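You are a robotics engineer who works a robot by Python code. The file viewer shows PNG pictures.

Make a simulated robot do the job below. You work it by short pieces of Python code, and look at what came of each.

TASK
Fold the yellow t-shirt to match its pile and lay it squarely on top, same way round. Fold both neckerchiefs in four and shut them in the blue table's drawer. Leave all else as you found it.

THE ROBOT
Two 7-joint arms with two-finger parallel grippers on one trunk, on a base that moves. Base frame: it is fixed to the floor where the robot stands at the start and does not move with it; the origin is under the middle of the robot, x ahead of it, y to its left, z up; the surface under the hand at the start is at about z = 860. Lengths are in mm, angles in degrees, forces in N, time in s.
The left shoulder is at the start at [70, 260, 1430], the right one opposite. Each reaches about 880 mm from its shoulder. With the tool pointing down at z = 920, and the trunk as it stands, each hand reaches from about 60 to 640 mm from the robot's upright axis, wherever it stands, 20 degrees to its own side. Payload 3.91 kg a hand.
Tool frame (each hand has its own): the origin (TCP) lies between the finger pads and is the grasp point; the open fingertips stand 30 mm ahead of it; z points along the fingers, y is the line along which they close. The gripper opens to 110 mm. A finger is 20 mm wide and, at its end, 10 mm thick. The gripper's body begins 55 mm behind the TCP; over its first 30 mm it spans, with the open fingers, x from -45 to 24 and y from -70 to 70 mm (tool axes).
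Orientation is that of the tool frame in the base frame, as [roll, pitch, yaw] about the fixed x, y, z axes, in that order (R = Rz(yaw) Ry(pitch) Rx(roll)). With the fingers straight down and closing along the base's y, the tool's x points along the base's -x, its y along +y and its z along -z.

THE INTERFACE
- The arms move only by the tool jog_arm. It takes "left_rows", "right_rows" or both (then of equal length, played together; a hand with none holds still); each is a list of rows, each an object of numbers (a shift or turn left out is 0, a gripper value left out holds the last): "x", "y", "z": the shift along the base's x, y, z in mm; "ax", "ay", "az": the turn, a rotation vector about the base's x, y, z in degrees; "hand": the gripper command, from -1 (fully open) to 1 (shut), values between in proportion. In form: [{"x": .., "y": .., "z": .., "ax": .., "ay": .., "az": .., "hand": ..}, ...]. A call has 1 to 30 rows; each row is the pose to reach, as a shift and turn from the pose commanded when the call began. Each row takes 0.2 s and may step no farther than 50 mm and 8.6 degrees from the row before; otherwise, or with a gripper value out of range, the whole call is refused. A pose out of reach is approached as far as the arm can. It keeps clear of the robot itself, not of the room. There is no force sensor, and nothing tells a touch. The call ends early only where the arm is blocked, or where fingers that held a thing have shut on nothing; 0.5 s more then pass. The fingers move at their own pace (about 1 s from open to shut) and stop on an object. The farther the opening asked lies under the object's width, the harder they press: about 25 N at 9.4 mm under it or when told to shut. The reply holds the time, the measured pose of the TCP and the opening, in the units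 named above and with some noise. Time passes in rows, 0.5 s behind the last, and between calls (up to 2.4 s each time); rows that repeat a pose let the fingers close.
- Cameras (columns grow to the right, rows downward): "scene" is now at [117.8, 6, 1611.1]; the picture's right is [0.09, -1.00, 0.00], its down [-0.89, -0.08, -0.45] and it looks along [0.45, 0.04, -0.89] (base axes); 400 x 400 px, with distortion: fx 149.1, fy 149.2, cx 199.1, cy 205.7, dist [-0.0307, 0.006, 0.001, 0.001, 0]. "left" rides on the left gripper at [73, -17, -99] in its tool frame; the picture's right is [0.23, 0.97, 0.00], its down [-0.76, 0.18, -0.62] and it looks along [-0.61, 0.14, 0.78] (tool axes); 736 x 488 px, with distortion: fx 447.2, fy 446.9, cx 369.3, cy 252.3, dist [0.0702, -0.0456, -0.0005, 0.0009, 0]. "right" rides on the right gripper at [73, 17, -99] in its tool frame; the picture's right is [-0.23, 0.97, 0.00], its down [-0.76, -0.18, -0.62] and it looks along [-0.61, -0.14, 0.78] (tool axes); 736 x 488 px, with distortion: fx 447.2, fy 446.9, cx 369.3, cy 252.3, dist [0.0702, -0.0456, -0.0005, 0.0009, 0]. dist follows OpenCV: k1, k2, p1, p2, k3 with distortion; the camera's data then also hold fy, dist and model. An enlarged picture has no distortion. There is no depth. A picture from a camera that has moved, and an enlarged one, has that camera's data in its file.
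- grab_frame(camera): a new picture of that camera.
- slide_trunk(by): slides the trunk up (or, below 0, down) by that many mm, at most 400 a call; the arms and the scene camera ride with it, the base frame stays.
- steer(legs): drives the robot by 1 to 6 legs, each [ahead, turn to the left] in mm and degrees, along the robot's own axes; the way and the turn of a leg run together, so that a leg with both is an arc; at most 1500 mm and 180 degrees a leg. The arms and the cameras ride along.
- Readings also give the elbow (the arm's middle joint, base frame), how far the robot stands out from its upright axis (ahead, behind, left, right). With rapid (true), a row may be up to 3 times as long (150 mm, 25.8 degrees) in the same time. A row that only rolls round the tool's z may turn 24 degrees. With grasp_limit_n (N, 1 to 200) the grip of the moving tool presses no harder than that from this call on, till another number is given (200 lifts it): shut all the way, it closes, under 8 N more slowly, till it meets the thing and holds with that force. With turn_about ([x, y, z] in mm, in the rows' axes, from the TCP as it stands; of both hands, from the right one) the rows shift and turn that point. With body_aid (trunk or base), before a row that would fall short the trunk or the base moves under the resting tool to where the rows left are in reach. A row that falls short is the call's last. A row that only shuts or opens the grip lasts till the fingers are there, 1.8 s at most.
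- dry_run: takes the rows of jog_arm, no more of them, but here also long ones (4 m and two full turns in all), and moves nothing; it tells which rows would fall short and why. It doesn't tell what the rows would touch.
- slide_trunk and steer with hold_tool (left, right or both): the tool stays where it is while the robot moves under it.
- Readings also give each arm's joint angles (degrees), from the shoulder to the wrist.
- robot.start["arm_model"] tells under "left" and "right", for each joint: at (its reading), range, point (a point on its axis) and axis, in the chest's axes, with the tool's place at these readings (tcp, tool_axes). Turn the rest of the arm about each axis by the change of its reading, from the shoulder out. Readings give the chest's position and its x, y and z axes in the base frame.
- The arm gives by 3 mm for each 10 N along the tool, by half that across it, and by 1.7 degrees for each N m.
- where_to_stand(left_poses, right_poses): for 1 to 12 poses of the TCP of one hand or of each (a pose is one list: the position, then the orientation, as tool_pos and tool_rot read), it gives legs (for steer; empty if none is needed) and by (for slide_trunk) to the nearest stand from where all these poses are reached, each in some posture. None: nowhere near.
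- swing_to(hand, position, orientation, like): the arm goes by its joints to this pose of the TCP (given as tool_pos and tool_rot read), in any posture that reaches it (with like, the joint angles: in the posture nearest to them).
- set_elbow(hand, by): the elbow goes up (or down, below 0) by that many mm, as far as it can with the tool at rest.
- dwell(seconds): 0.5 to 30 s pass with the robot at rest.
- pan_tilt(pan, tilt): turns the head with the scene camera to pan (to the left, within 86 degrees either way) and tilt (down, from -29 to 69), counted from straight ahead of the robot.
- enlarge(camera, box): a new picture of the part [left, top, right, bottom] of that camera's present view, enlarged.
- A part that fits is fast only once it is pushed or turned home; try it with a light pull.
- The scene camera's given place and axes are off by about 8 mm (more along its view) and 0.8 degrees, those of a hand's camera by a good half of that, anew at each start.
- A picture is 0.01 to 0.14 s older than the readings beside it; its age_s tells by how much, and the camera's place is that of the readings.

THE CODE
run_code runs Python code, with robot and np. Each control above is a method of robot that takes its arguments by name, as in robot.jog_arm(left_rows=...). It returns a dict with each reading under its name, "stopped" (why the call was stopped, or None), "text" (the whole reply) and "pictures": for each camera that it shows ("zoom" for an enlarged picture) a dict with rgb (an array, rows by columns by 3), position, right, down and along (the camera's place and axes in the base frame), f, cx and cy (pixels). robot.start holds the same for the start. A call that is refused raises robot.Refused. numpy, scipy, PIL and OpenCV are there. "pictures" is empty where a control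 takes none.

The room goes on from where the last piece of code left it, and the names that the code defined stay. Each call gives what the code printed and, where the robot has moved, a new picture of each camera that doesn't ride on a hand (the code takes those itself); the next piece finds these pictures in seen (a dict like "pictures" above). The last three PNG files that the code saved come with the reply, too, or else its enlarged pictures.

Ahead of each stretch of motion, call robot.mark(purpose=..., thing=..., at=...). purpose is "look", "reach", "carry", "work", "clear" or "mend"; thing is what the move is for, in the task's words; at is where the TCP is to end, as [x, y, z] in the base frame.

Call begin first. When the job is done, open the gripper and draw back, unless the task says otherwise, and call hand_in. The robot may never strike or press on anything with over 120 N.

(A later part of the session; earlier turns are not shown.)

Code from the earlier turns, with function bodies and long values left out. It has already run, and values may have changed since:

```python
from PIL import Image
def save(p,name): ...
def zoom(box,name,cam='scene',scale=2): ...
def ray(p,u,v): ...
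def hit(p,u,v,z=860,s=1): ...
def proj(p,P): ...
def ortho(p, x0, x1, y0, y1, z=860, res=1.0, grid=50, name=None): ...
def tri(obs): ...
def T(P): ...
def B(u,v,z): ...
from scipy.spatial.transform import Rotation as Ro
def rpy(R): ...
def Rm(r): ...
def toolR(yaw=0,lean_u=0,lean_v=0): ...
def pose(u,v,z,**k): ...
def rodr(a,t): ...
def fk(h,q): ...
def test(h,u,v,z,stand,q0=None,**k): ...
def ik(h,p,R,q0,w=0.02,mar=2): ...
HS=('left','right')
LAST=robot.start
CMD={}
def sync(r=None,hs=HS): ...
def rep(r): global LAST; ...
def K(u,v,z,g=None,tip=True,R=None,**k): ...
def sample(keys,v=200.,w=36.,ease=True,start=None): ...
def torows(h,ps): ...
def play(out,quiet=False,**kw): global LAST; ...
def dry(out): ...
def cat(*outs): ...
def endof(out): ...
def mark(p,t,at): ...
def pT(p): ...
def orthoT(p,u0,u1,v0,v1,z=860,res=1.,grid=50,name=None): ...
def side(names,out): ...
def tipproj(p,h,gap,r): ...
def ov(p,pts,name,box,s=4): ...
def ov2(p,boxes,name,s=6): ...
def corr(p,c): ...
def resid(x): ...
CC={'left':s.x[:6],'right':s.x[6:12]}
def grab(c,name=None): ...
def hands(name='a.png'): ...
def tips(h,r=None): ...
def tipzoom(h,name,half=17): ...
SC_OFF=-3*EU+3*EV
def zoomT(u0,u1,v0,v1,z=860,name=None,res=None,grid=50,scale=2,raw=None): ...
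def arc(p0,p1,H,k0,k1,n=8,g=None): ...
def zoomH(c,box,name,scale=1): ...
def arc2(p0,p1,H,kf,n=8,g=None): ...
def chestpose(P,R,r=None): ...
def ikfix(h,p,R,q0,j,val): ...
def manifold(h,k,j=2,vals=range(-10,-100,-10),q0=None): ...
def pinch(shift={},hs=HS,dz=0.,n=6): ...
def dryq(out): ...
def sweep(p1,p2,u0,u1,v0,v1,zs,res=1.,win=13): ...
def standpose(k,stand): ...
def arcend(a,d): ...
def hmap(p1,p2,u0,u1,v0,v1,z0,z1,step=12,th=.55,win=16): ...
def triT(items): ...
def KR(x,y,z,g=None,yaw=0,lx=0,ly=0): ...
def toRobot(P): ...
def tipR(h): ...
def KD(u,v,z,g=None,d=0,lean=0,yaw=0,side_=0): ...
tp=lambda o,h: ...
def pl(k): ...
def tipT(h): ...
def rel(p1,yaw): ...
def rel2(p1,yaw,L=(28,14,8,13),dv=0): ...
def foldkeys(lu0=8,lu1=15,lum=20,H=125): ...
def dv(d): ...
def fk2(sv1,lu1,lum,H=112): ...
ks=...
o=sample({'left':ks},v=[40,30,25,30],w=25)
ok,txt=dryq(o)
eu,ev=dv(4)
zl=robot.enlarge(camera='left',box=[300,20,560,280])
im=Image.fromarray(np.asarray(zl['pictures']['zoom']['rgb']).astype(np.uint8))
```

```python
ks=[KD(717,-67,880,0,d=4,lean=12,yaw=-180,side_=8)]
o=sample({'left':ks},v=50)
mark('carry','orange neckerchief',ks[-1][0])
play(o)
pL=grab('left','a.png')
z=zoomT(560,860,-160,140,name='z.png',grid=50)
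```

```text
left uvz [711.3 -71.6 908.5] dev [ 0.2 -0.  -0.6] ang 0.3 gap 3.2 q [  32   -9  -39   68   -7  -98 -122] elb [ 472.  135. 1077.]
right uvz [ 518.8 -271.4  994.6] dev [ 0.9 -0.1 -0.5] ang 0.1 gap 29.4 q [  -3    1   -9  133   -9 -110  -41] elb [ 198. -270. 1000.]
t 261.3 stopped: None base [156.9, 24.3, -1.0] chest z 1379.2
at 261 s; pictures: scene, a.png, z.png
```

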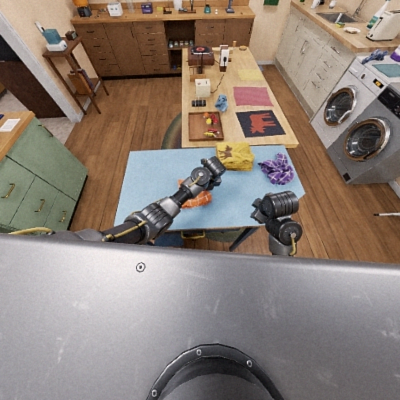

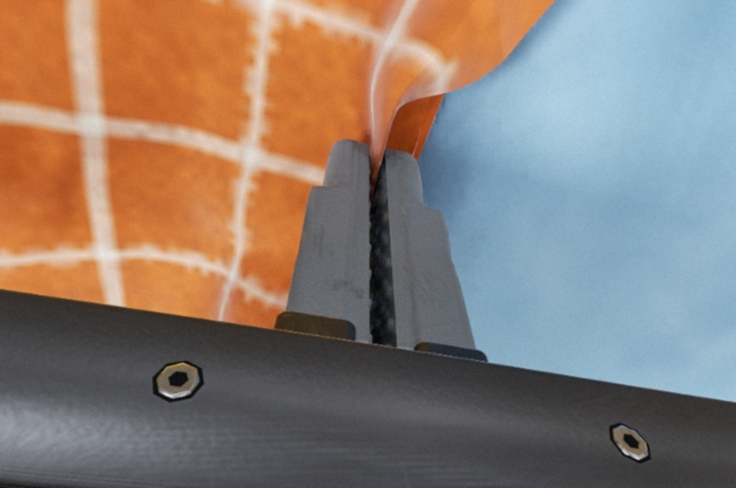

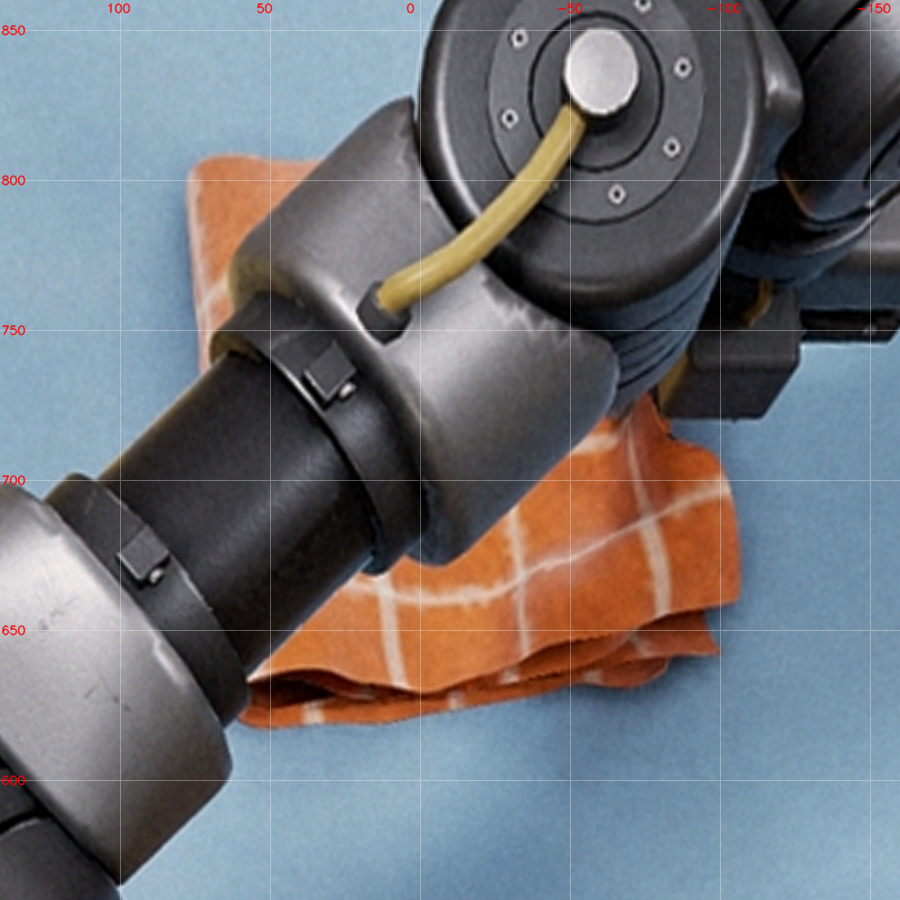

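```python
z0=corr(dict(zl['pictures']['zoom']),CC['left'])
z1=corr(dict(robot.enlarge(camera='left',box=[300,20,560,280])['pictures']['zoom']),CC['left'])
im=Image.fromarray(np.asarray(z1['rgb']).astype(np.uint8)); im.resize((im.width*2,im.height*2),Image.LANCZOS).save('a.png')
orthoT(z0,680,790,-130,-30,862,.2,10,'t1.png'); orthoT(z1,680,790,-130,-30,862,.2,10,'t2.png'); side(['t1.png','t2.png'],'b.png')
print(T(z0['position']),T(z1['position']))
```

```text
[756.7 -55.8 999.2] [ 756.2  -67.5 1014.8]
at 261 s; pictures: t1.png, t2.png, b.png
```

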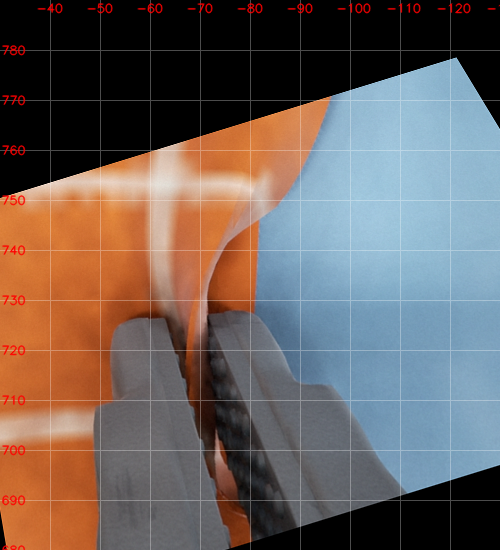

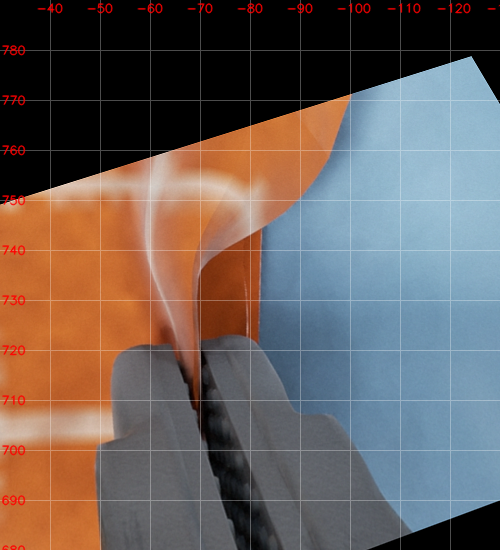

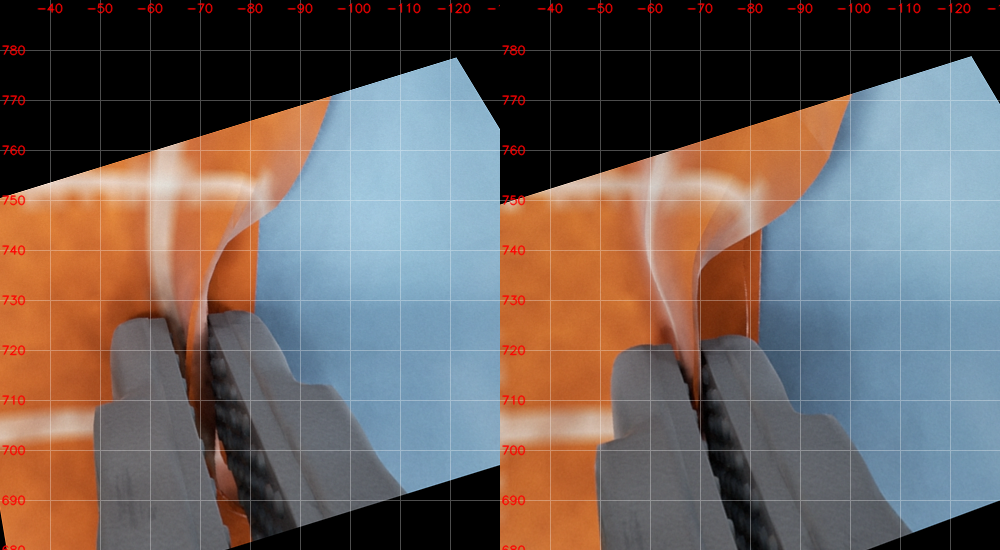

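```python
ks=[KD(717,-61,873,0,d=4,lean=7,yaw=-180,side_=7),KD(717,-66,873,26,d=4,lean=4,yaw=-180,side_=6),KD(717,-70,870,40,d=4,lean=1,yaw=-180,side_=5),KD(717,-70,859.6,40,d=4,lean=1,yaw=-180,side_=5)]
o=sample({'left':ks},v=[40,30,25,30],w=25)
ok,txt=dryq(o); print(len(o['left']),txt)
if ok:
    mark('mend','orange neckerchief',ks[-1][0])
    play(o)
    pL=grab('left','a.png')
    orthoT(pL,660,790,-130,-20,862,.2,10,'b.png')
```

```text
6 every row is in reach
left uvz [716.9 -72.8 892.3] dev [ 0.3 -0.2  2.8] ang 0.3 gap 39.7 q [  35  -14  -21   55  -28  -96 -114] elb [ 487.  110. 1099.]
right uvz [ 517.9 -270.9  995.1] dev [-0.1  0.3  0. ] ang 0.1 gap 29.4 q [  -3    1   -9  133   -9 -110  -41] elb [ 197. -271. 1000.]
t 263.3 stopped: None base [156.9, 24.3, -1.0] chest z 1379.7
at 263 s; pictures: scene, a.png, b.png
```

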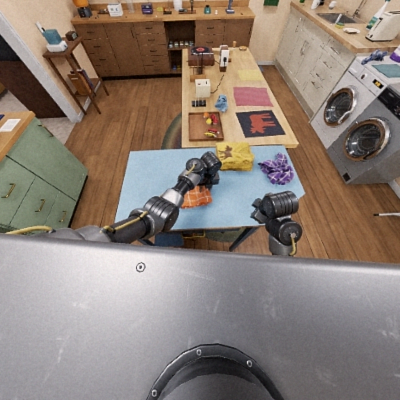

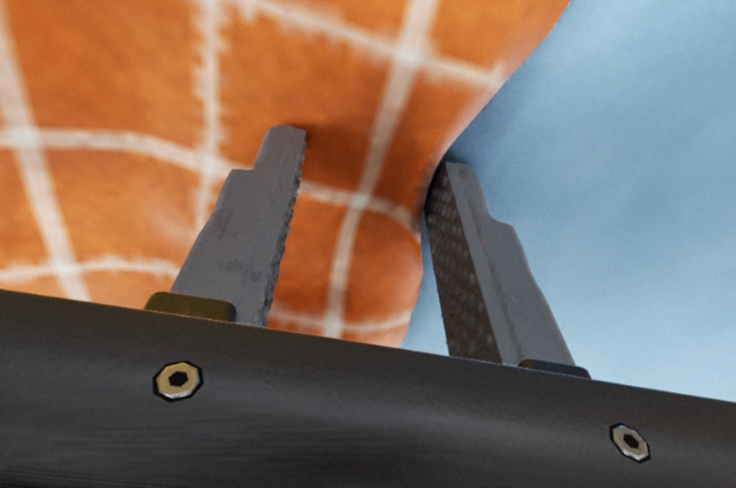

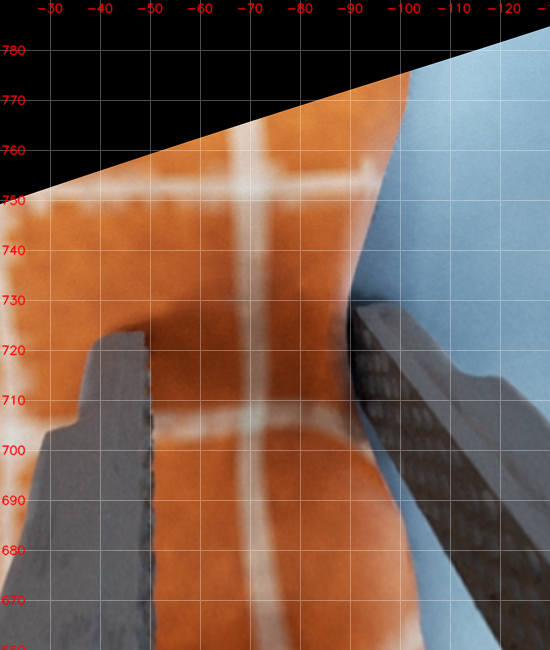

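```python
def pinchT(h,kf,g0,n=8):
    """kf(f) gives the key at closing fraction f"""
    gs=list(np.linspace(g0,0,n+1)[1:])+[0]; fr=[max(0,(i-.5)/n) for i in range(1,n+1)]+[1]
    return {h:[(kf(f)[0],kf(f)[1],g) for f,g in zip(fr,gs)]}
o=pinchT('left',lambda f:KD(717-1*f,-70+15*f,859.6-0.8*f,0,d=4,lean=1,yaw=-180,side_=5+4*f),40)
ok,txt=dryq(o); print(txt)
if ok:
    play(o)
    pL=grab('left','a.png')
    z1=corr(dict(robot.enlarge(camera='left',box=[260,20,520,280])['pictures']['zoom']),CC['left'])
    orthoT(z1,670,780,-120,-10,862,.15,10,'b.png')
    z=zoomT(560,860,-160,140,name='z.png',grid=50)
```

```text
every row is in reach
left uvz [717.  -62.7 894.3] dev [ 1.2 -3.   5.9] ang 0.5 gap 6.7 q [  36  -13  -23   55  -28  -98 -113] elb [ 490.  112. 1100.]
right uvz [ 517.8 -271.8  994.7] dev [-0.1 -0.6 -0.4] ang 0.0 gap 29.4 q [  -3    1   -9  133   -9 -110  -41] elb [ 197. -271. 1000.]
t 265.4 stopped: None base [157.0, 24.3, -1.0] chest z 1379.6
at 265 s; pictures: scene, a.png, b.png, z.png
```

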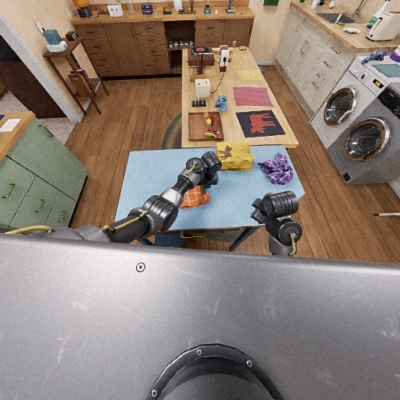

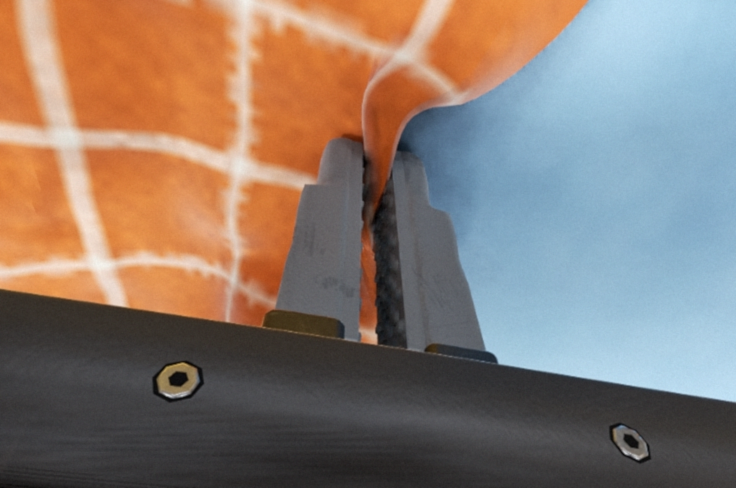

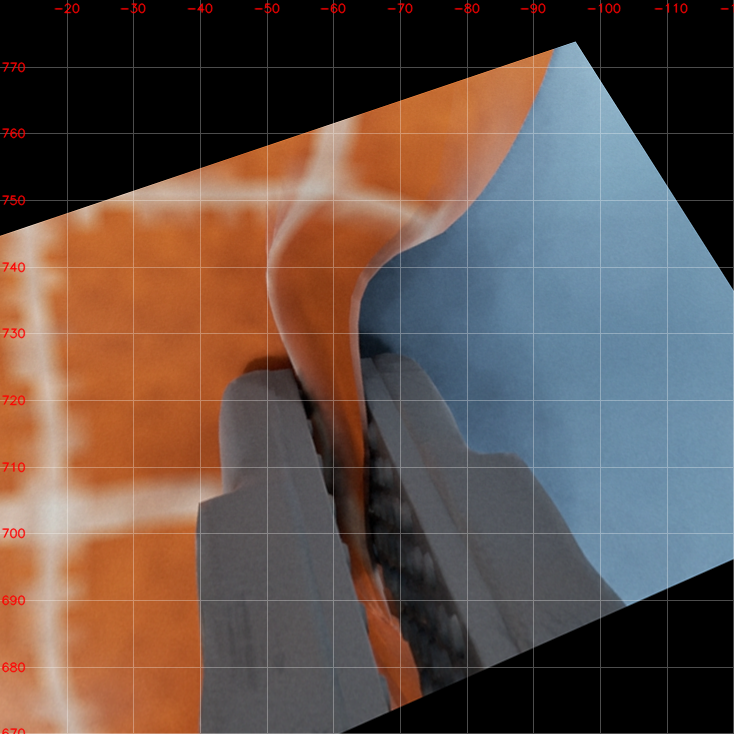

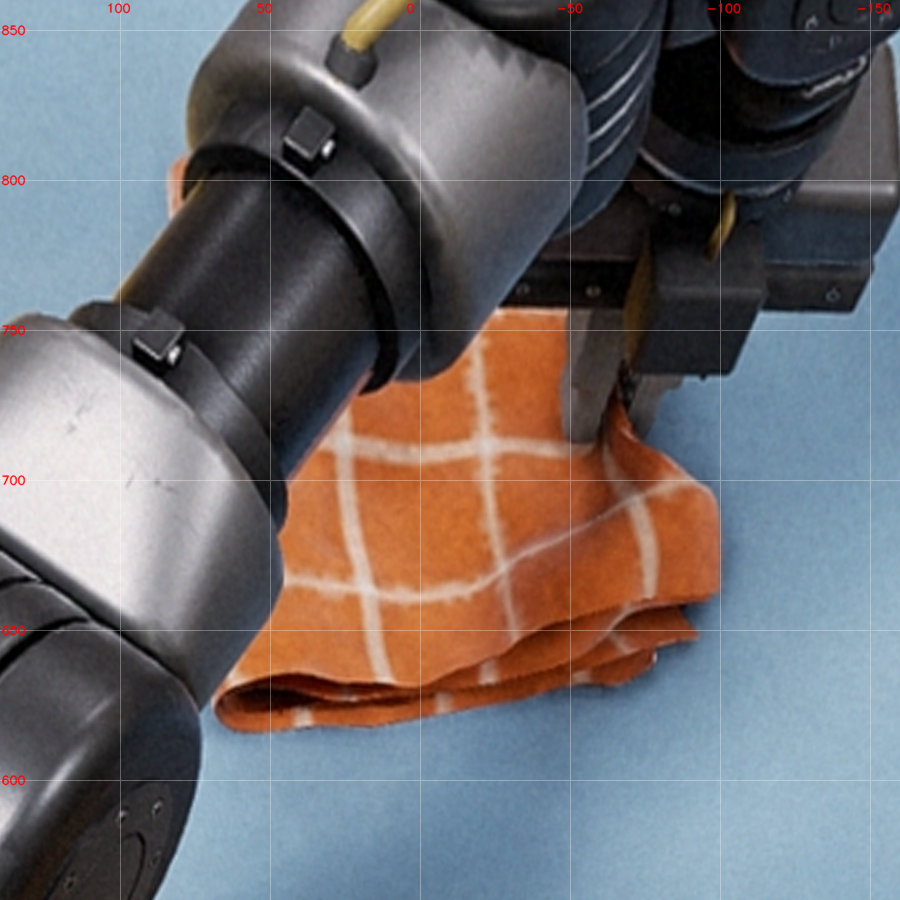

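```python
ks=[KD(715,-62,882,0,d=4,lean=4,yaw=-180,side_=14)]
o=sample({'left':ks},v=50)
mark('carry','orange neckerchief',ks[-1][0])
play(o)
pL=grab('left','a.png')
z1=corr(dict(robot.enlarge(camera='left',box=[260,20,520,280])['pictures']['zoom']),CC['left'])
orthoT(z1,670,780,-120,-10,862,.15,10,'b.png')
z=zoomT(560,860,-160,140,name='z.png',grid=50)
```

```text
left uvz [713.3 -68.7 910.5] dev [-0.2  0.6 -0.5] ang 0.2 gap 3.8 q [  37  -14  -29   56  -27 -103 -109] elb [ 493.  105. 1107.]
right uvz [ 519.  -271.2  994.8] dev [ 1.1  0.  -0.3] ang 0.1 gap 29.4 q [  -3    1   -9  133   -9 -110  -41] elb [ 198. -270. 1000.]
t 266.6 stopped: None base [156.9, 24.3, -1.0] chest z 1379.5
at 267 s; pictures: scene, a.png, b.png, z.png
```

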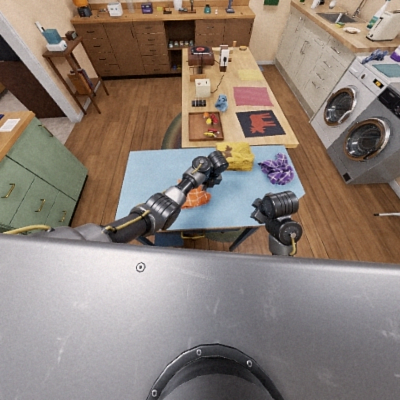

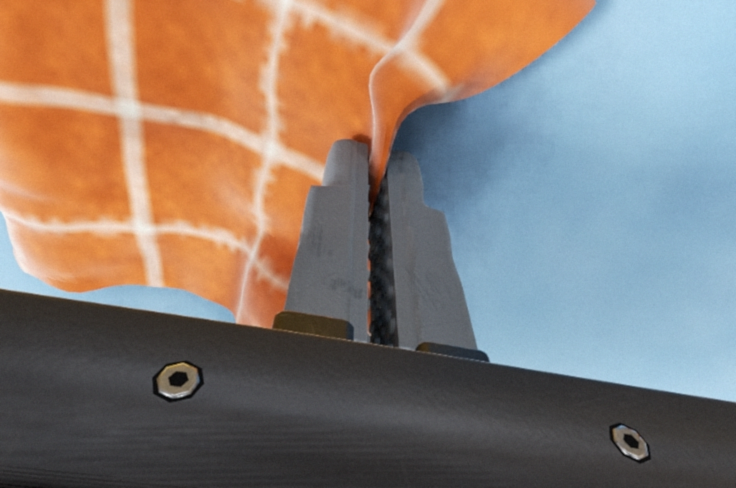

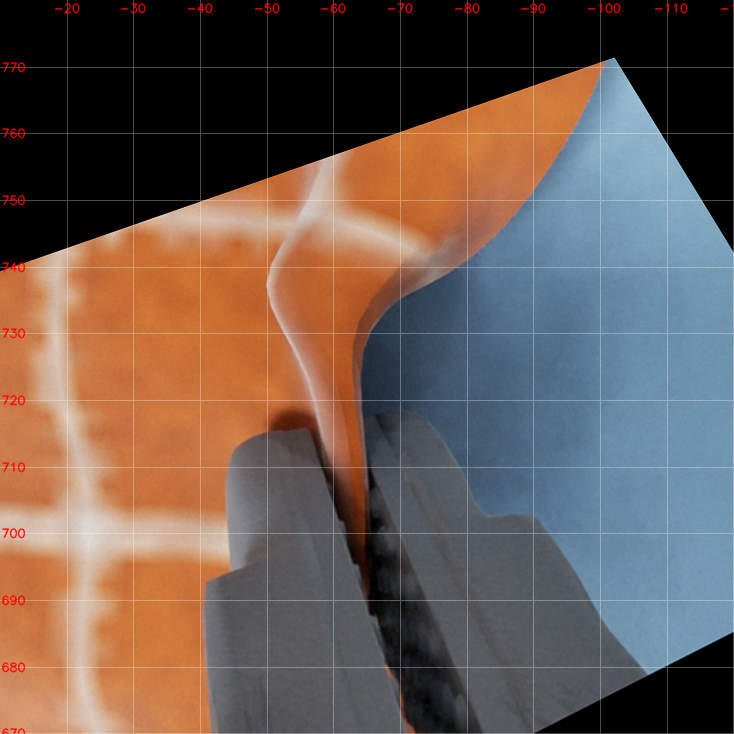

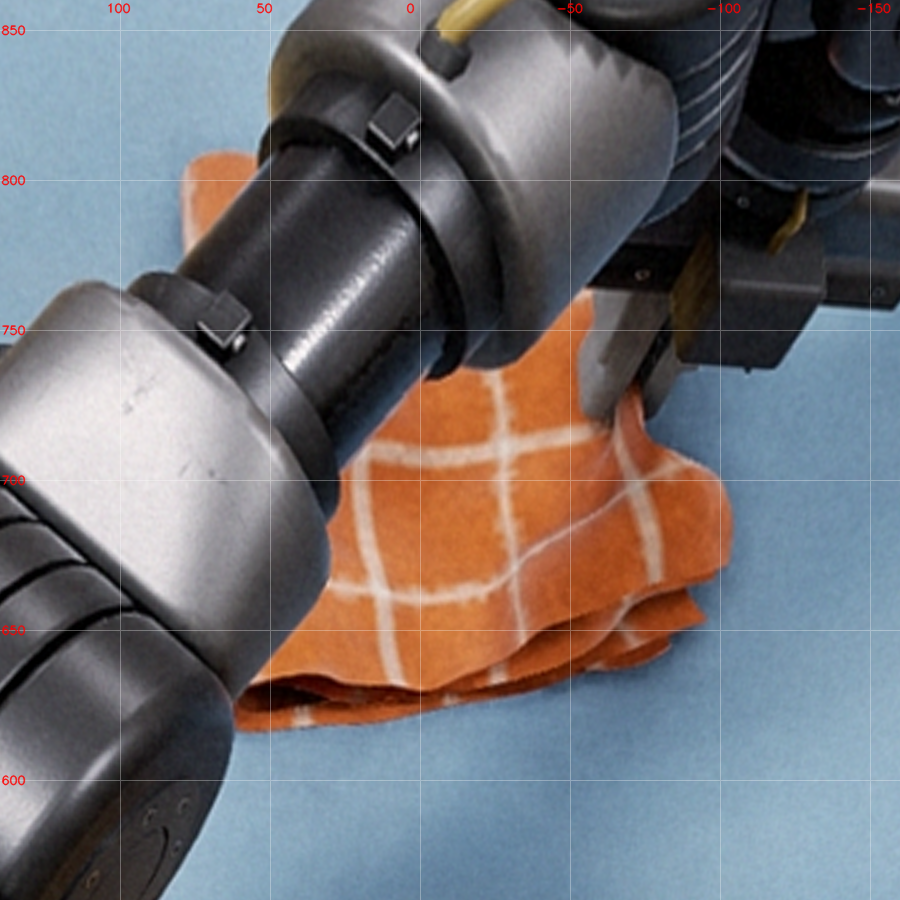

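```python
zh=dict(robot.enlarge(camera='scene',box=[150,215,240,260])['pictures']['zoom']); zh['position']=np.array(zh['position'])+SC_OFF
im=Image.fromarray(np.asarray(zh['rgb']).astype(np.uint8)); print(im.size); im.resize((im.width*2,im.height*2),Image.LANCZOS).save('a.png')
zh2=dict(robot.enlarge(camera='scene',box=[177,220,213,256])['pictures']['zoom']); zh2['position']=np.array(zh2['position'])+SC_OFF
orthoT(zh2,440,560,-90,110,795,.22,20,'b.png')
print(T(zh['position']))
print({k:v for k,v in LAST.items() if k not in ('pictures','text')})
pR=grab('right','c.png')
```

```text
(400, 400)
[ 275.    -9.2 1560.6]
{'stopped': None, 'clock': 266.6, 'left_tool_pos': [715.8, 33.7, 910.5], 'left_tool_rot': [-165.9, -3.9, 11.9], 'left_finger_gap': 3.8, 'left_joint angles': [37.3, -13.8, -28.6, 55.5, -27.3, -102.7, -109.2], 'left_elbow': [473.0, 174.0, 1107.0], 'right_tool_pos': [552.4, -194.4, 994.8], 'right_tool_rot': [-162.5, 10.0, -121.4], 'right_finger_gap': 29.4, 'right_joint angles': [-3.3, 0.9, -8.6, 133.1, -8.9, -110.2, -41.4], 'right_elbow': [234.0, -239.0, 1000.0], "left joints allow a turn about the tool's z of": [120.0, -110.0], 'trunk travel left (down, up)': [-889.0, 51.0], 'robot x, y, heading': [156.9, 24.3, -1.0], 'stands out': [650.0, 280.0, 330.0, 320.0], 'chest position': [159.2, 23.5, 1379.5], 'chest axes': [[0.9999, -0.0153, -0.0002], [0.0153, 0.9999, 0.0], [0.0002, 0.0, 1.0]], 'head pan, tilt': [5.0, 63.1]}
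at 267 s; pictures: a.png, b.png, c.png
```

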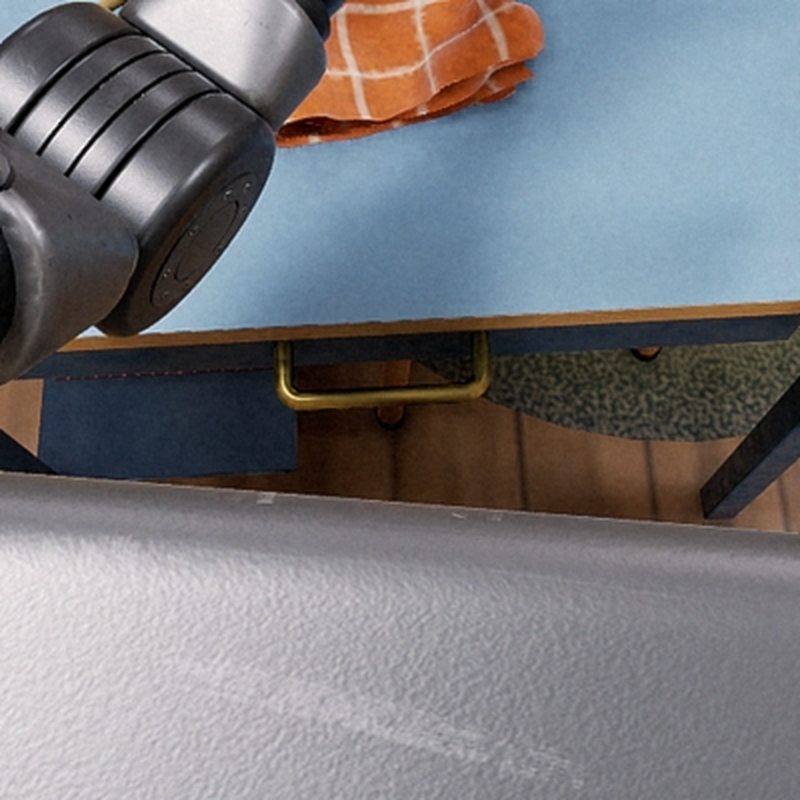

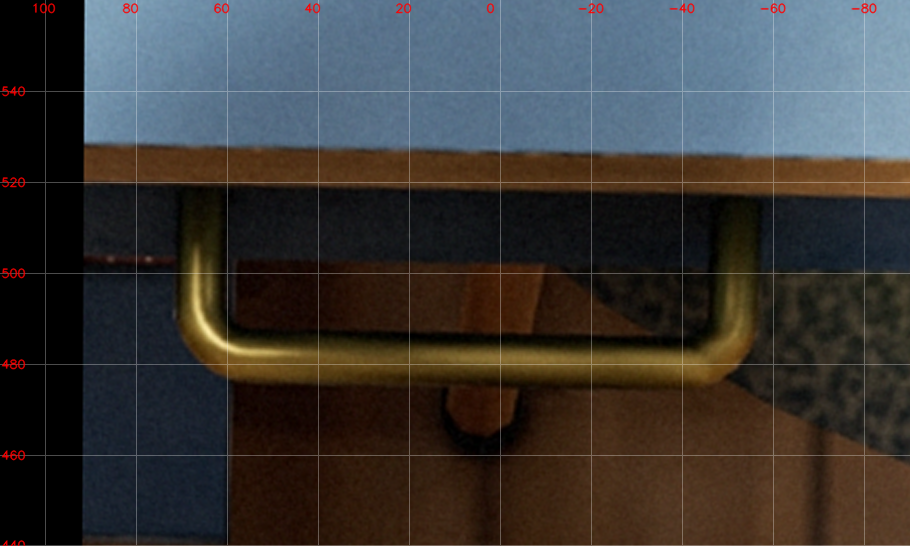

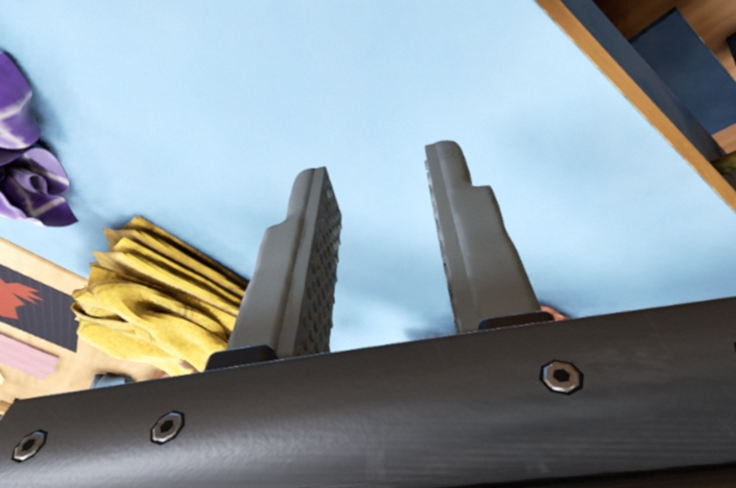

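```python
print(arcend(0,0), tipR('left'), tipR('right'))
HU,HV,HZ=481,7,795
def hk(back=0,g=None,lean=35,yaw=90,du=0,d=-1,v=None):
    a=np.radians(lean); dep=12-back
    return KD(HU+du+dep*np.sin(a),HV if v is None else v,HZ-dep*np.cos(a),g,d=d,lean=lean,yaw=yaw)
for su in (60,30,0,-30):
  for lean in (35,50):
    st=(su,10,-1)
    kr=[standpose(hk(90,30,lean,v=-15),st),standpose(hk(0,30,lean,v=-15),st)]
    kl=[KR(520,150,1030,0,yaw=-172,lx=30)]*2
    o=sample({'left':kl,'right':kr})
    print(su,lean,dryq(o)[1][:200])
```

```text
(np.float64(158.76177371847604), np.float64(1.673082712664496), np.float64(-9.2)) [559.3  26.1 882. ] [ 408.5 -212.2  966.9]
60 35 right hand would fall short: row 1, 2, 3, 4, 5, 6, 7, 8, 9, 10, 11 (row 1: the arm would meet the robot's body; short by 7.0 mm and 1.0 degrees; another posture of the arm reaches the last pose; with 
60 50 right hand would fall short: row 1, 2, 3, 4, 5, 6, 7, 8, 9 (row 1: the arm would meet the robot's body; short by 19.0 mm and 2.0 degrees; another posture of the arm reaches the last pose; with body_ai
30 35 right hand would fall short: row 1, 2, 3, 4, 5, 6, 7, 8, 9, 10 (row 1: the arm would meet the robot's body; short by 9.0 mm and 1.0 degrees; another posture of the arm reaches the last pose; with body
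30 50 right hand would fall short: row 1, 2, 3, 4, 5, 6, 7, 8, 9 (row 1: the arm would meet the robot's body; short by 18.0 mm and 2.0 degrees; another posture of the arm reaches the last pose; with body_ai
0 35 right hand would fall short: row 1, 2, 3, 4, 5, 6, 7, 8, 9, 10 (row 1: the arm would meet the robot's body; short by 9.0 mm and 1.0 degrees; another posture of the arm reaches the last pose; with body
0 50 right hand would fall short: row 1, 2, 3, 4, 5, 6, 7, 8 (row 1: the arm would meet the robot's body; short by 17.0 mm and 2.0 degrees; another posture of the arm reaches the last pose; with body_aid t
-30 35 right hand would fall short: row 1, 2, 3, 4, 5, 6, 7, 8, 9, 10 (row 1: the arm would meet the robot's body; short by 9.0 mm and 1.0 degrees; another posture of the arm reaches the last pose; with body
-30 50 right hand would fall short: row 1, 2, 3, 4, 5, 6, 7, 8 (row 1: the arm would meet the robot's body; short by 17.0 mm and 2.0 degrees; another posture of the arm reaches the last pose; with body_aid t
at 267 s; pictures: scene
```

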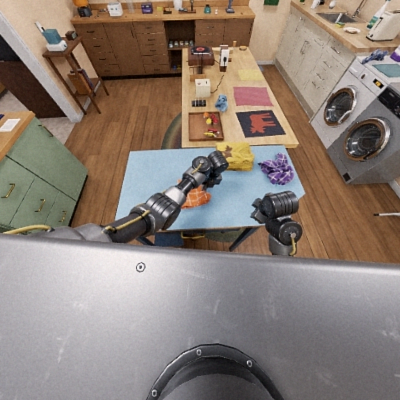

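```python
for su,sv in [(30,15),(0,15),(-30,20),(-60,20),(-100,25)]:
  for lean in (30,45):
    st=(su,sv,-1)
    kr=[KR(520,-200,930,30,yaw=70,lx=lean),standpose(hk(90,30,lean,v=-20),st),standpose(hk(0,30,lean,v=-20),st)]
    kl=[KR(540,150,1030,0,yaw=-172,lx=30)]*3
    o=sample({'left':kl,'right':kr})
    print(su,sv,lean,len(o['left']),dryq(o)[1][:170])
```

```text
30 15 30 16 every row is in reach
30 15 45 17 every row is in reach
0 15 30 16 every row is in reach
0 15 45 16 every row is in reach
-30 20 30 16 every row is in reach
-30 20 45 16 every row is in reach
-60 20 30 16 every row is in reach
-60 20 45 16 every row is in reach
-100 25 30 15 every row is in reach
-100 25 45 16 every row is in reach
at 267 s; pictures: scene
```

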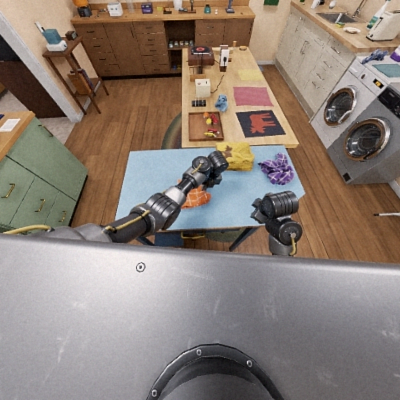

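```python
kl=[KD(714,-52,930,0,d=4,lean=12,yaw=-180,side_=18),KD(714,-5,995,0,d=2,lean=22,yaw=-180,side_=10),KD(720,70,1035,0,d=-5,lean=28,yaw=-180,side_=0)]
kr=[KR(450,-215,960,30,yaw=62,lx=22),KR(490,-210,950,30,yaw=70,lx=28),KR(520,-190,935,30,yaw=80,lx=35)]
o=sample({'left':kl,'right':kr},v=[90,140,160])
ok,txt=dryq(o); print(len(o['left']),txt)
if ok:
    mark('carry','orange neckerchief',kl[-1][0])
    play(o)
    a,b=hands('a.png')
    z=zoomT(560,1000,-160,240,z=950,raw='raw.png')
```

```text
10 every row is in reach
left uvz [ 706.1   71.7 1061. ] dev [ 0.2  0.5 -0.5] ang 0.1 gap 3.8 q [  21    5  -25  118    0 -110 -151] elb [ 434.  241. 1036.]
right uvz [ 625.6 -266.6  959.2] dev [ 0.9 -0.4 -0.4] ang 0.3 gap 29.4 q [  7  15 -23 116 -14 -84 -38] elb [ 249. -363. 1017.]
t 269.3 stopped: None base [156.9, 24.3, -1.0] chest z 1379.3
at 271 s; pictures: scene, t2.png, a.png, raw.png
```

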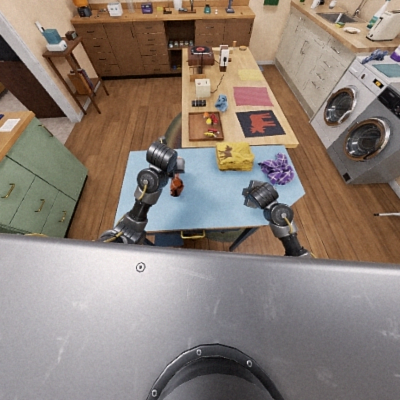

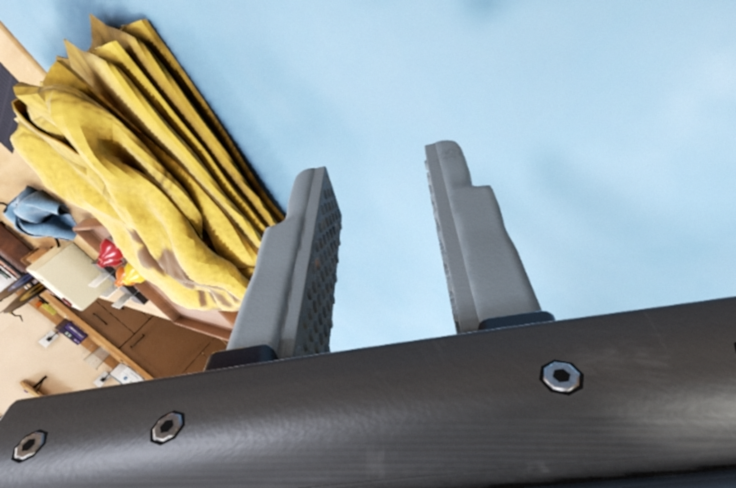

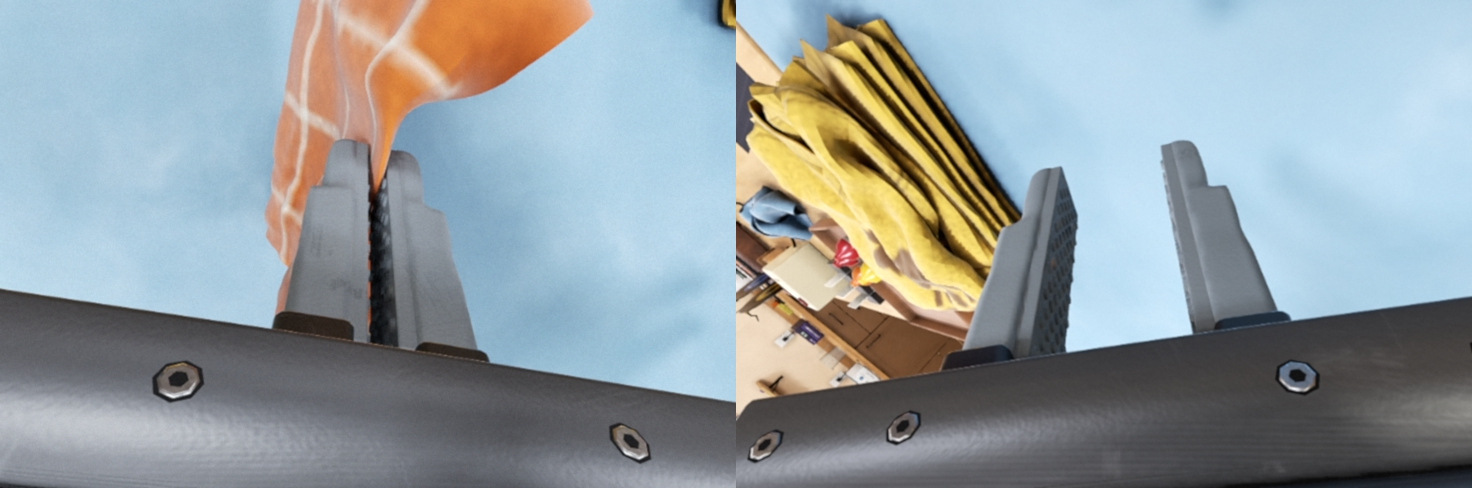

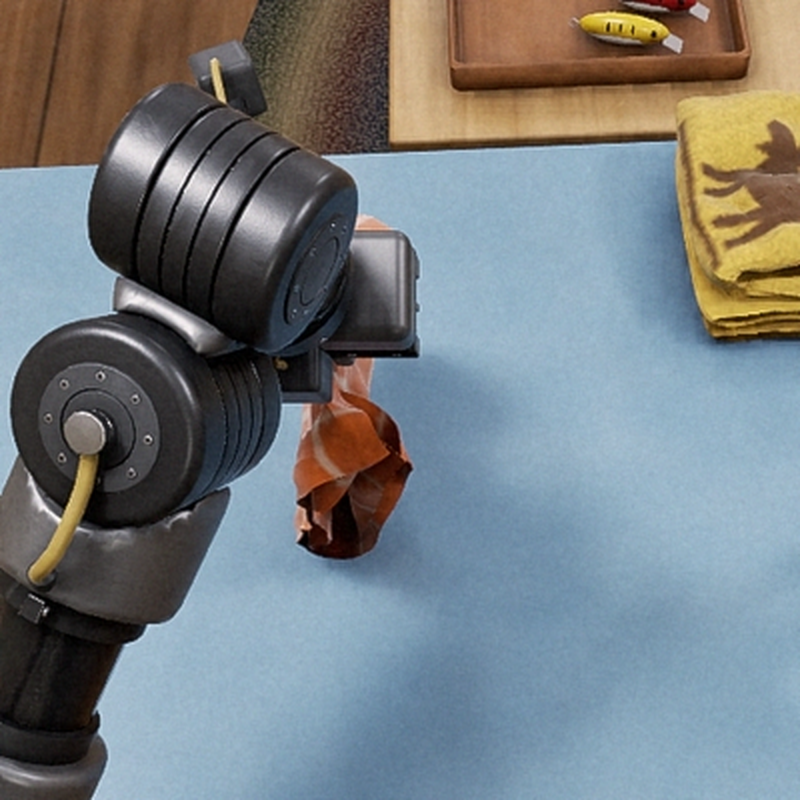

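```python
def zraw(box,name='a.png',s=2,cam='scene'):
    z=dict(robot.enlarge(camera=cam,box=box)['pictures']['zoom'])
    if cam=='scene': z['position']=np.array(z['position'])+SC_OFF
    else: z=corr(z,CC[cam])
    im=Image.fromarray(np.asarray(z['rgb']).astype(np.uint8)); im.resize((int(im.width*s),int(im.height*s)),Image.LANCZOS).save(name); return z
z=zraw([160,165,196,201])
```

```text
at 271 s; pictures: a.png
```

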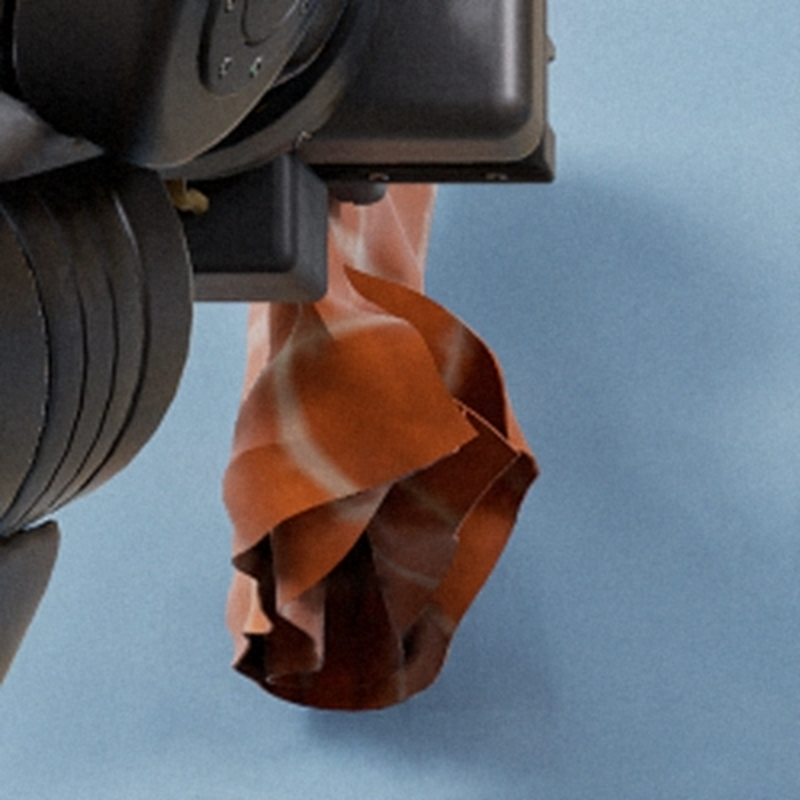

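```python
mark('reach',"blue table's drawer",hk(0,30,35,v=-15)[0])
r=robot.steer(legs=[[-105,8.2]]); sync(r); rep(r); print(arcend(0,0),tipT('left'),tipT('right'))
zh3=zoomT(430,570,-110,130,z=795,name='b.png',grid=20)
kr=[KD(500,-90,915,30,d=-1,lean=35,yaw=88),hk(95,30,35,v=-15)]
o=sample({'right':kr},v=[200,160])
ok,txt=dryq(o); print(len(o['right']),txt, tp(o,'right').round())
```

```text
left uvz [ 585.6  155.  1060. ] dev [0. 0. 0.] ang 0.0 gap 3.8 q [  21    5  -25  118    0 -110 -151] elb [ 292.  285. 1036.]
right uvz [ 552.2 -191.   958.4] dev [0. 0. 0.] ang 0.0 gap 29.4 q [  7  15 -24 116 -14 -84 -38] elb [ 191. -341. 1018.]
t 272.8 stopped: None base [51.5, 16.6, 7.1] chest z 1379.3
(np.float64(53.34111619126263), np.float64(9.084895347235449), np.float64(-1.0999999999999992)) [ 599.6  155.7 1033.5] [ 569.4 -191.4  933.8]
8 every row is in reach [[576. -91. 932.]
 [550. -61. 927.]
 [525. -34. 921.]
 [502. -12. 913.]
 [480.   8. 902.]
 [459.  26. 888.]
 [439.  41. 871.]
 [431.  47. 863.]]
at 275 s; pictures: scene, b.png
```

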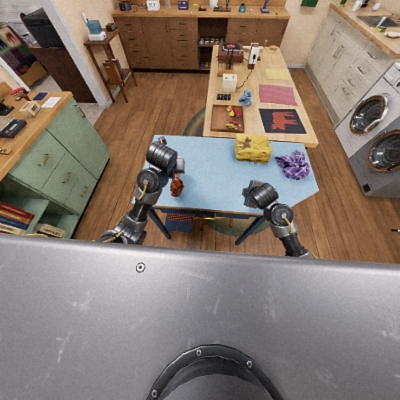

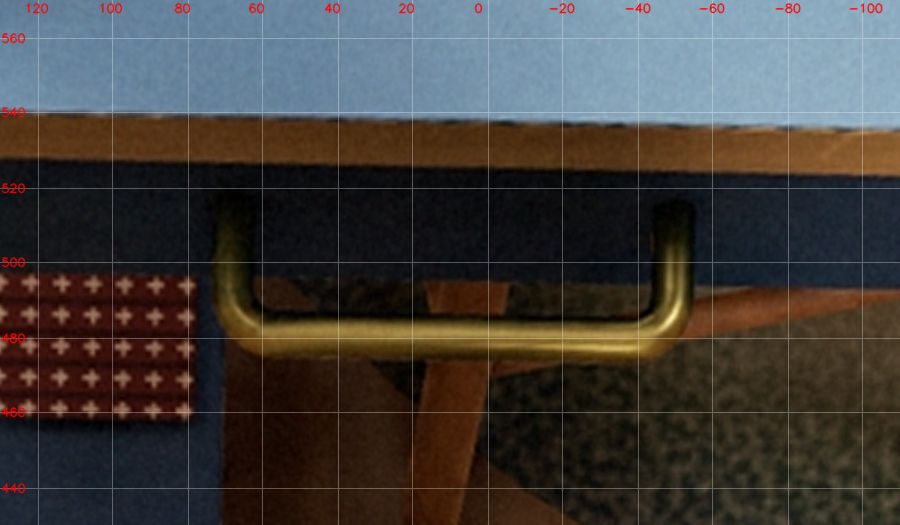

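```python
kr=[KD(505,-90,915,30,d=-1,lean=35,yaw=88),hk(60,30,35,v=-8)]
o=sample({'right':kr},v=[220,180])
ok,txt=dryq(o); print(txt)
if ok:
    play(o)
    pR=grab('right','a.png')
    orthoT(pR,420,560,-90,110,795,.25,20,'b.png')
```

```text
every row is in reach
left uvz [ 584.4  154.9 1060.8] dev [-1.2 -0.   0.8] ang 0.1 gap 3.8 q [  21    5  -25  118    0 -110 -151] elb [ 292.  285. 1036.]
right uvz [435.3  -7.9 859.5] dev [-0.9 -0.2  0.6] ang 0.2 gap 29.4 q [ 37  12 -97 101 -14 -89  21] elb [ 341. -308. 1077.]
t 276.7 stopped: None base [51.4, 16.6, 7.1] chest z 1379.3
at 277 s; pictures: scene, a.png, b.png
```

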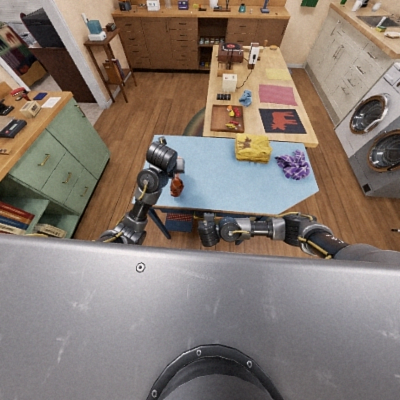

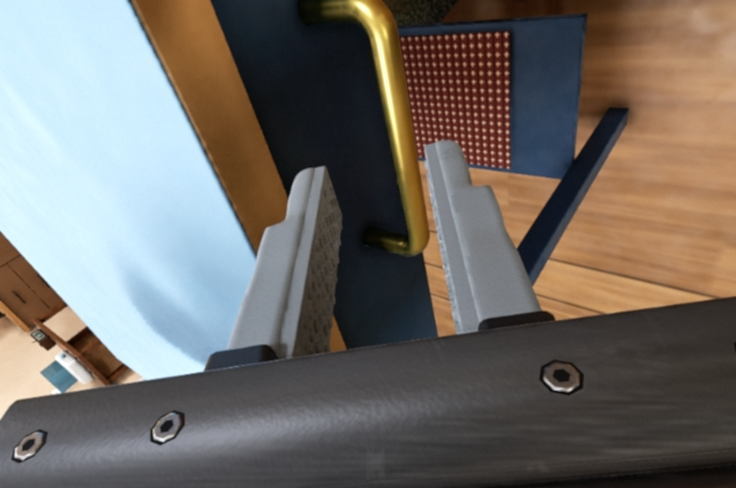

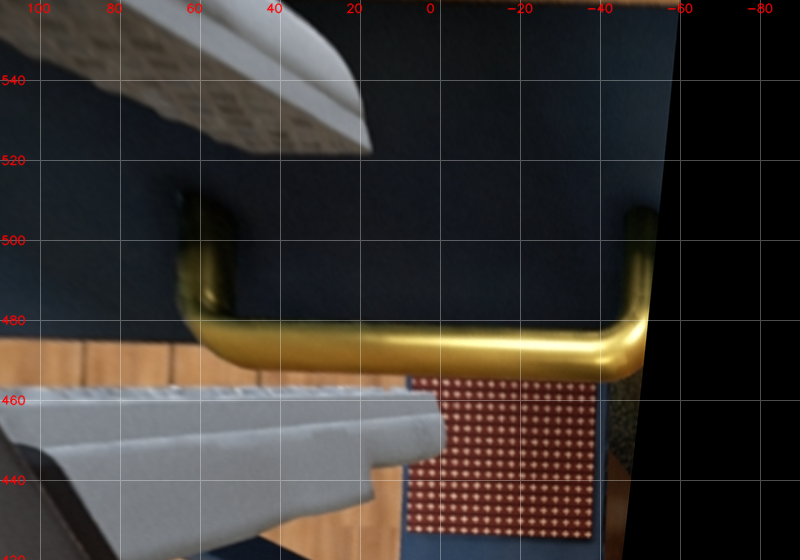

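```python
print(T(pR['position']))
print(triT([(pR,511,58.5,795),(zh3,518,67.5,795)]))
print(triT([(pR,507,-51,795),(zh3,515,-49,795)]))
print(triT([(pR,473.5,58.5,795),(zh3,481.5,67.5,795),(zh2,482.5,66,795)]))
print(triT([(pR,471.5,-51,795),(zh3,480,-49,795),(zh2,480.5,-52,795)]))
```

```text
[366.6 -77.5 932.6]
(array([522.1,  68.4, 784.9]), [np.float64(0.5), np.float64(0.5)])
(array([520. , -49.3, 782.8]), [np.float64(0.8), np.float64(0.8)])
(array([484.2,  68.1, 784.8]), [np.float64(2.6), np.float64(1.3), np.float64(1.6)])
(array([484.1, -50.4, 781.1]), [np.float64(2.7), np.float64(1.4), np.float64(2.4)])
at 277 s; pictures: none, as the robot has not moved
```

```python
HU,HZ=482.5,783
o=sample({'right':[hk(25,30,35,v=0),hk(-1,30,35,v=0)]},v=[130,80])
oc=sample({'right':[hk(-2,0,35,v=0)]},start=endof(o))
ok,txt=dryq(cat(o,oc)); print(txt)
o3=sample({'right':[hk(-2,0,35,du=-30,v=0.5)]},start=endof(oc),v=50)
print(dryq(cat(o,oc,o3)))
if ok:
    mark('reach',"blue table's drawer",hk(-1,30,35,v=0)[0])
    play(o,quiet=True)
    k=CMD['right']; play({'right':[(k[0],k[1],0.)]})
    pR=grab('right','a.png')
```

```text
every row is in reach
(True, 'every row is in reach')
left uvz [ 584.4  155.1 1060.7] dev [-1.2  0.2  0.7] ang 0.1 gap 3.8 q [  21    5  -25  118    0 -110 -151] elb [ 292.  285. 1036.]
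right uvz [471.5   0.5 797.4] dev [-1.3  0.2  0.5] ang 0.1 gap 11.8 q [  40    8 -103   84  -11  -75   23] elb [ 355. -278. 1084.]
t 278.8 stopped: None base [51.4, 16.6, 7.1] chest z 1379.3
at 279 s; pictures: scene, a.png
```

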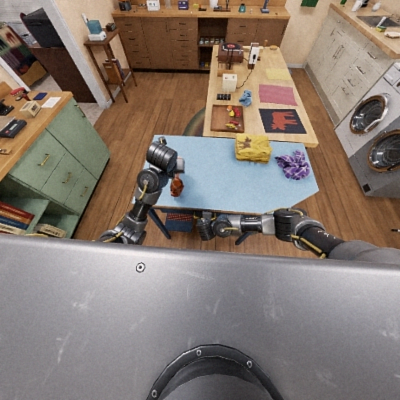

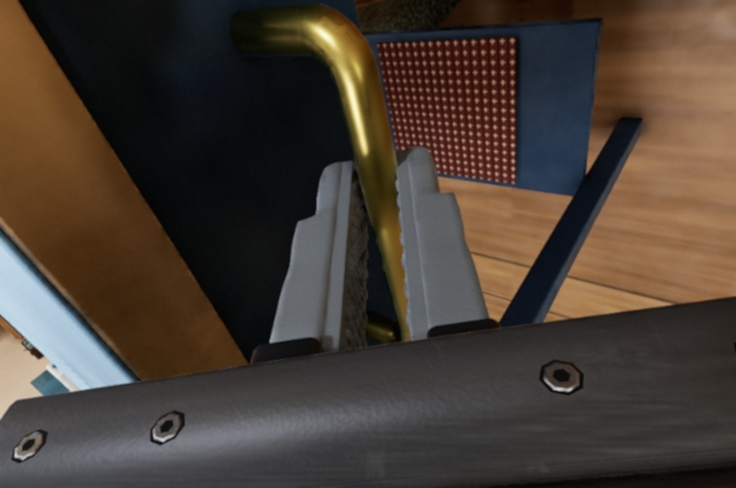

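```python
eu,ev=dv(-1.1)
k=CMD['right']; mark('work',"blue table's drawer",k[0]-250*eu)
o=sample({'right':[(k[0]-30*eu,k[1],0.)]},v=45)
play(o)
pR=grab('right','a.png')
```

```text
left uvz [ 585.7  155.3 1060. ] dev [0.2 0.4 0. ] ang 0.1 gap 3.8 q [  21    5  -25  118    0 -110 -151] elb [ 292.  285. 1036.]
right uvz [448.2   1.3 797.3] dev [5.4 0.4 0.4] ang 0.7 gap 11.8 q [  40    8 -107   87   -8  -78   25] elb [ 354. -278. 1083.]
t 280.2 stopped: None base [51.5, 16.6, 7.1] chest z 1379.4
at 280 s; pictures: scene, a.png
```

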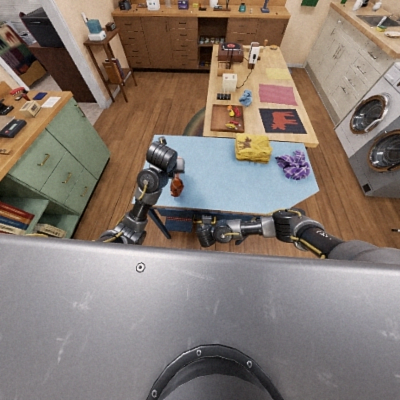

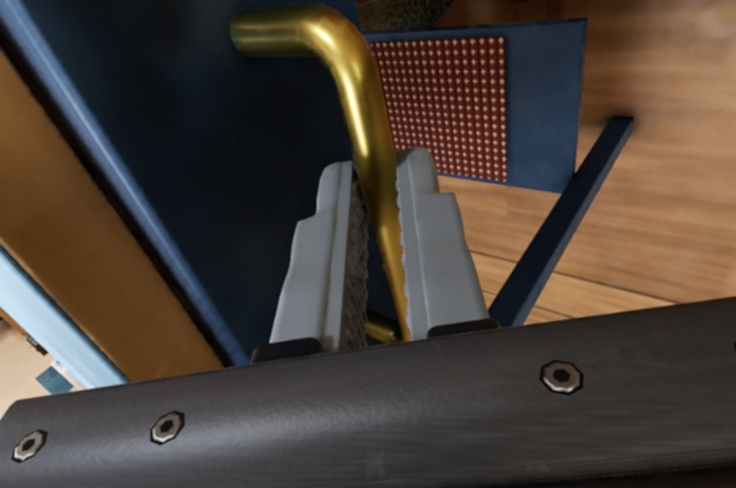

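```python
def ride(legs,**kw):
    """steer; the commanded tool poses ride along with the base"""
    b0=list(LAST['robot x, y, heading']); r=robot.steer(legs=legs,**kw); b1=r['robot x, y, heading']
    M=Ro.from_euler('z',b1[2]-b0[2],degrees=True).as_matrix()
    for h in HS:
        p,R,g=CMD[h]; CMD[h]=[M@(p-np.array([b0[0],b0[1],0]))+np.array([b1[0],b1[1],0]),M@R,g]
    rep(r)
    if r['stopped']: print(r['text'])
    return r
r=ride([[-190,0]])
zd=zoomT(230,620,-300,320,z=790,name='b.png',raw='raw.png',grid=50)
pL=grab('left','a.png')
```

```text
left uvz [ 395.   162.8 1061.2] dev [-5.1  5.3  1.2] ang 0.3 gap 3.8 q [  21    5  -25  118    0 -110 -151] elb [ 102.  291. 1036.]
right uvz [254.9   8.2 797.5] dev [-2.1  4.5  0.6] ang 0.3 gap 11.8 q [  39    8 -107   87   -8  -78   25] elb [ 164. -273. 1081.]
t 282.1 stopped: None base [-132.9, -6.4, 7.0] chest z 1379.4
at 283 s; pictures: scene, b.png, raw.png, a.png
```

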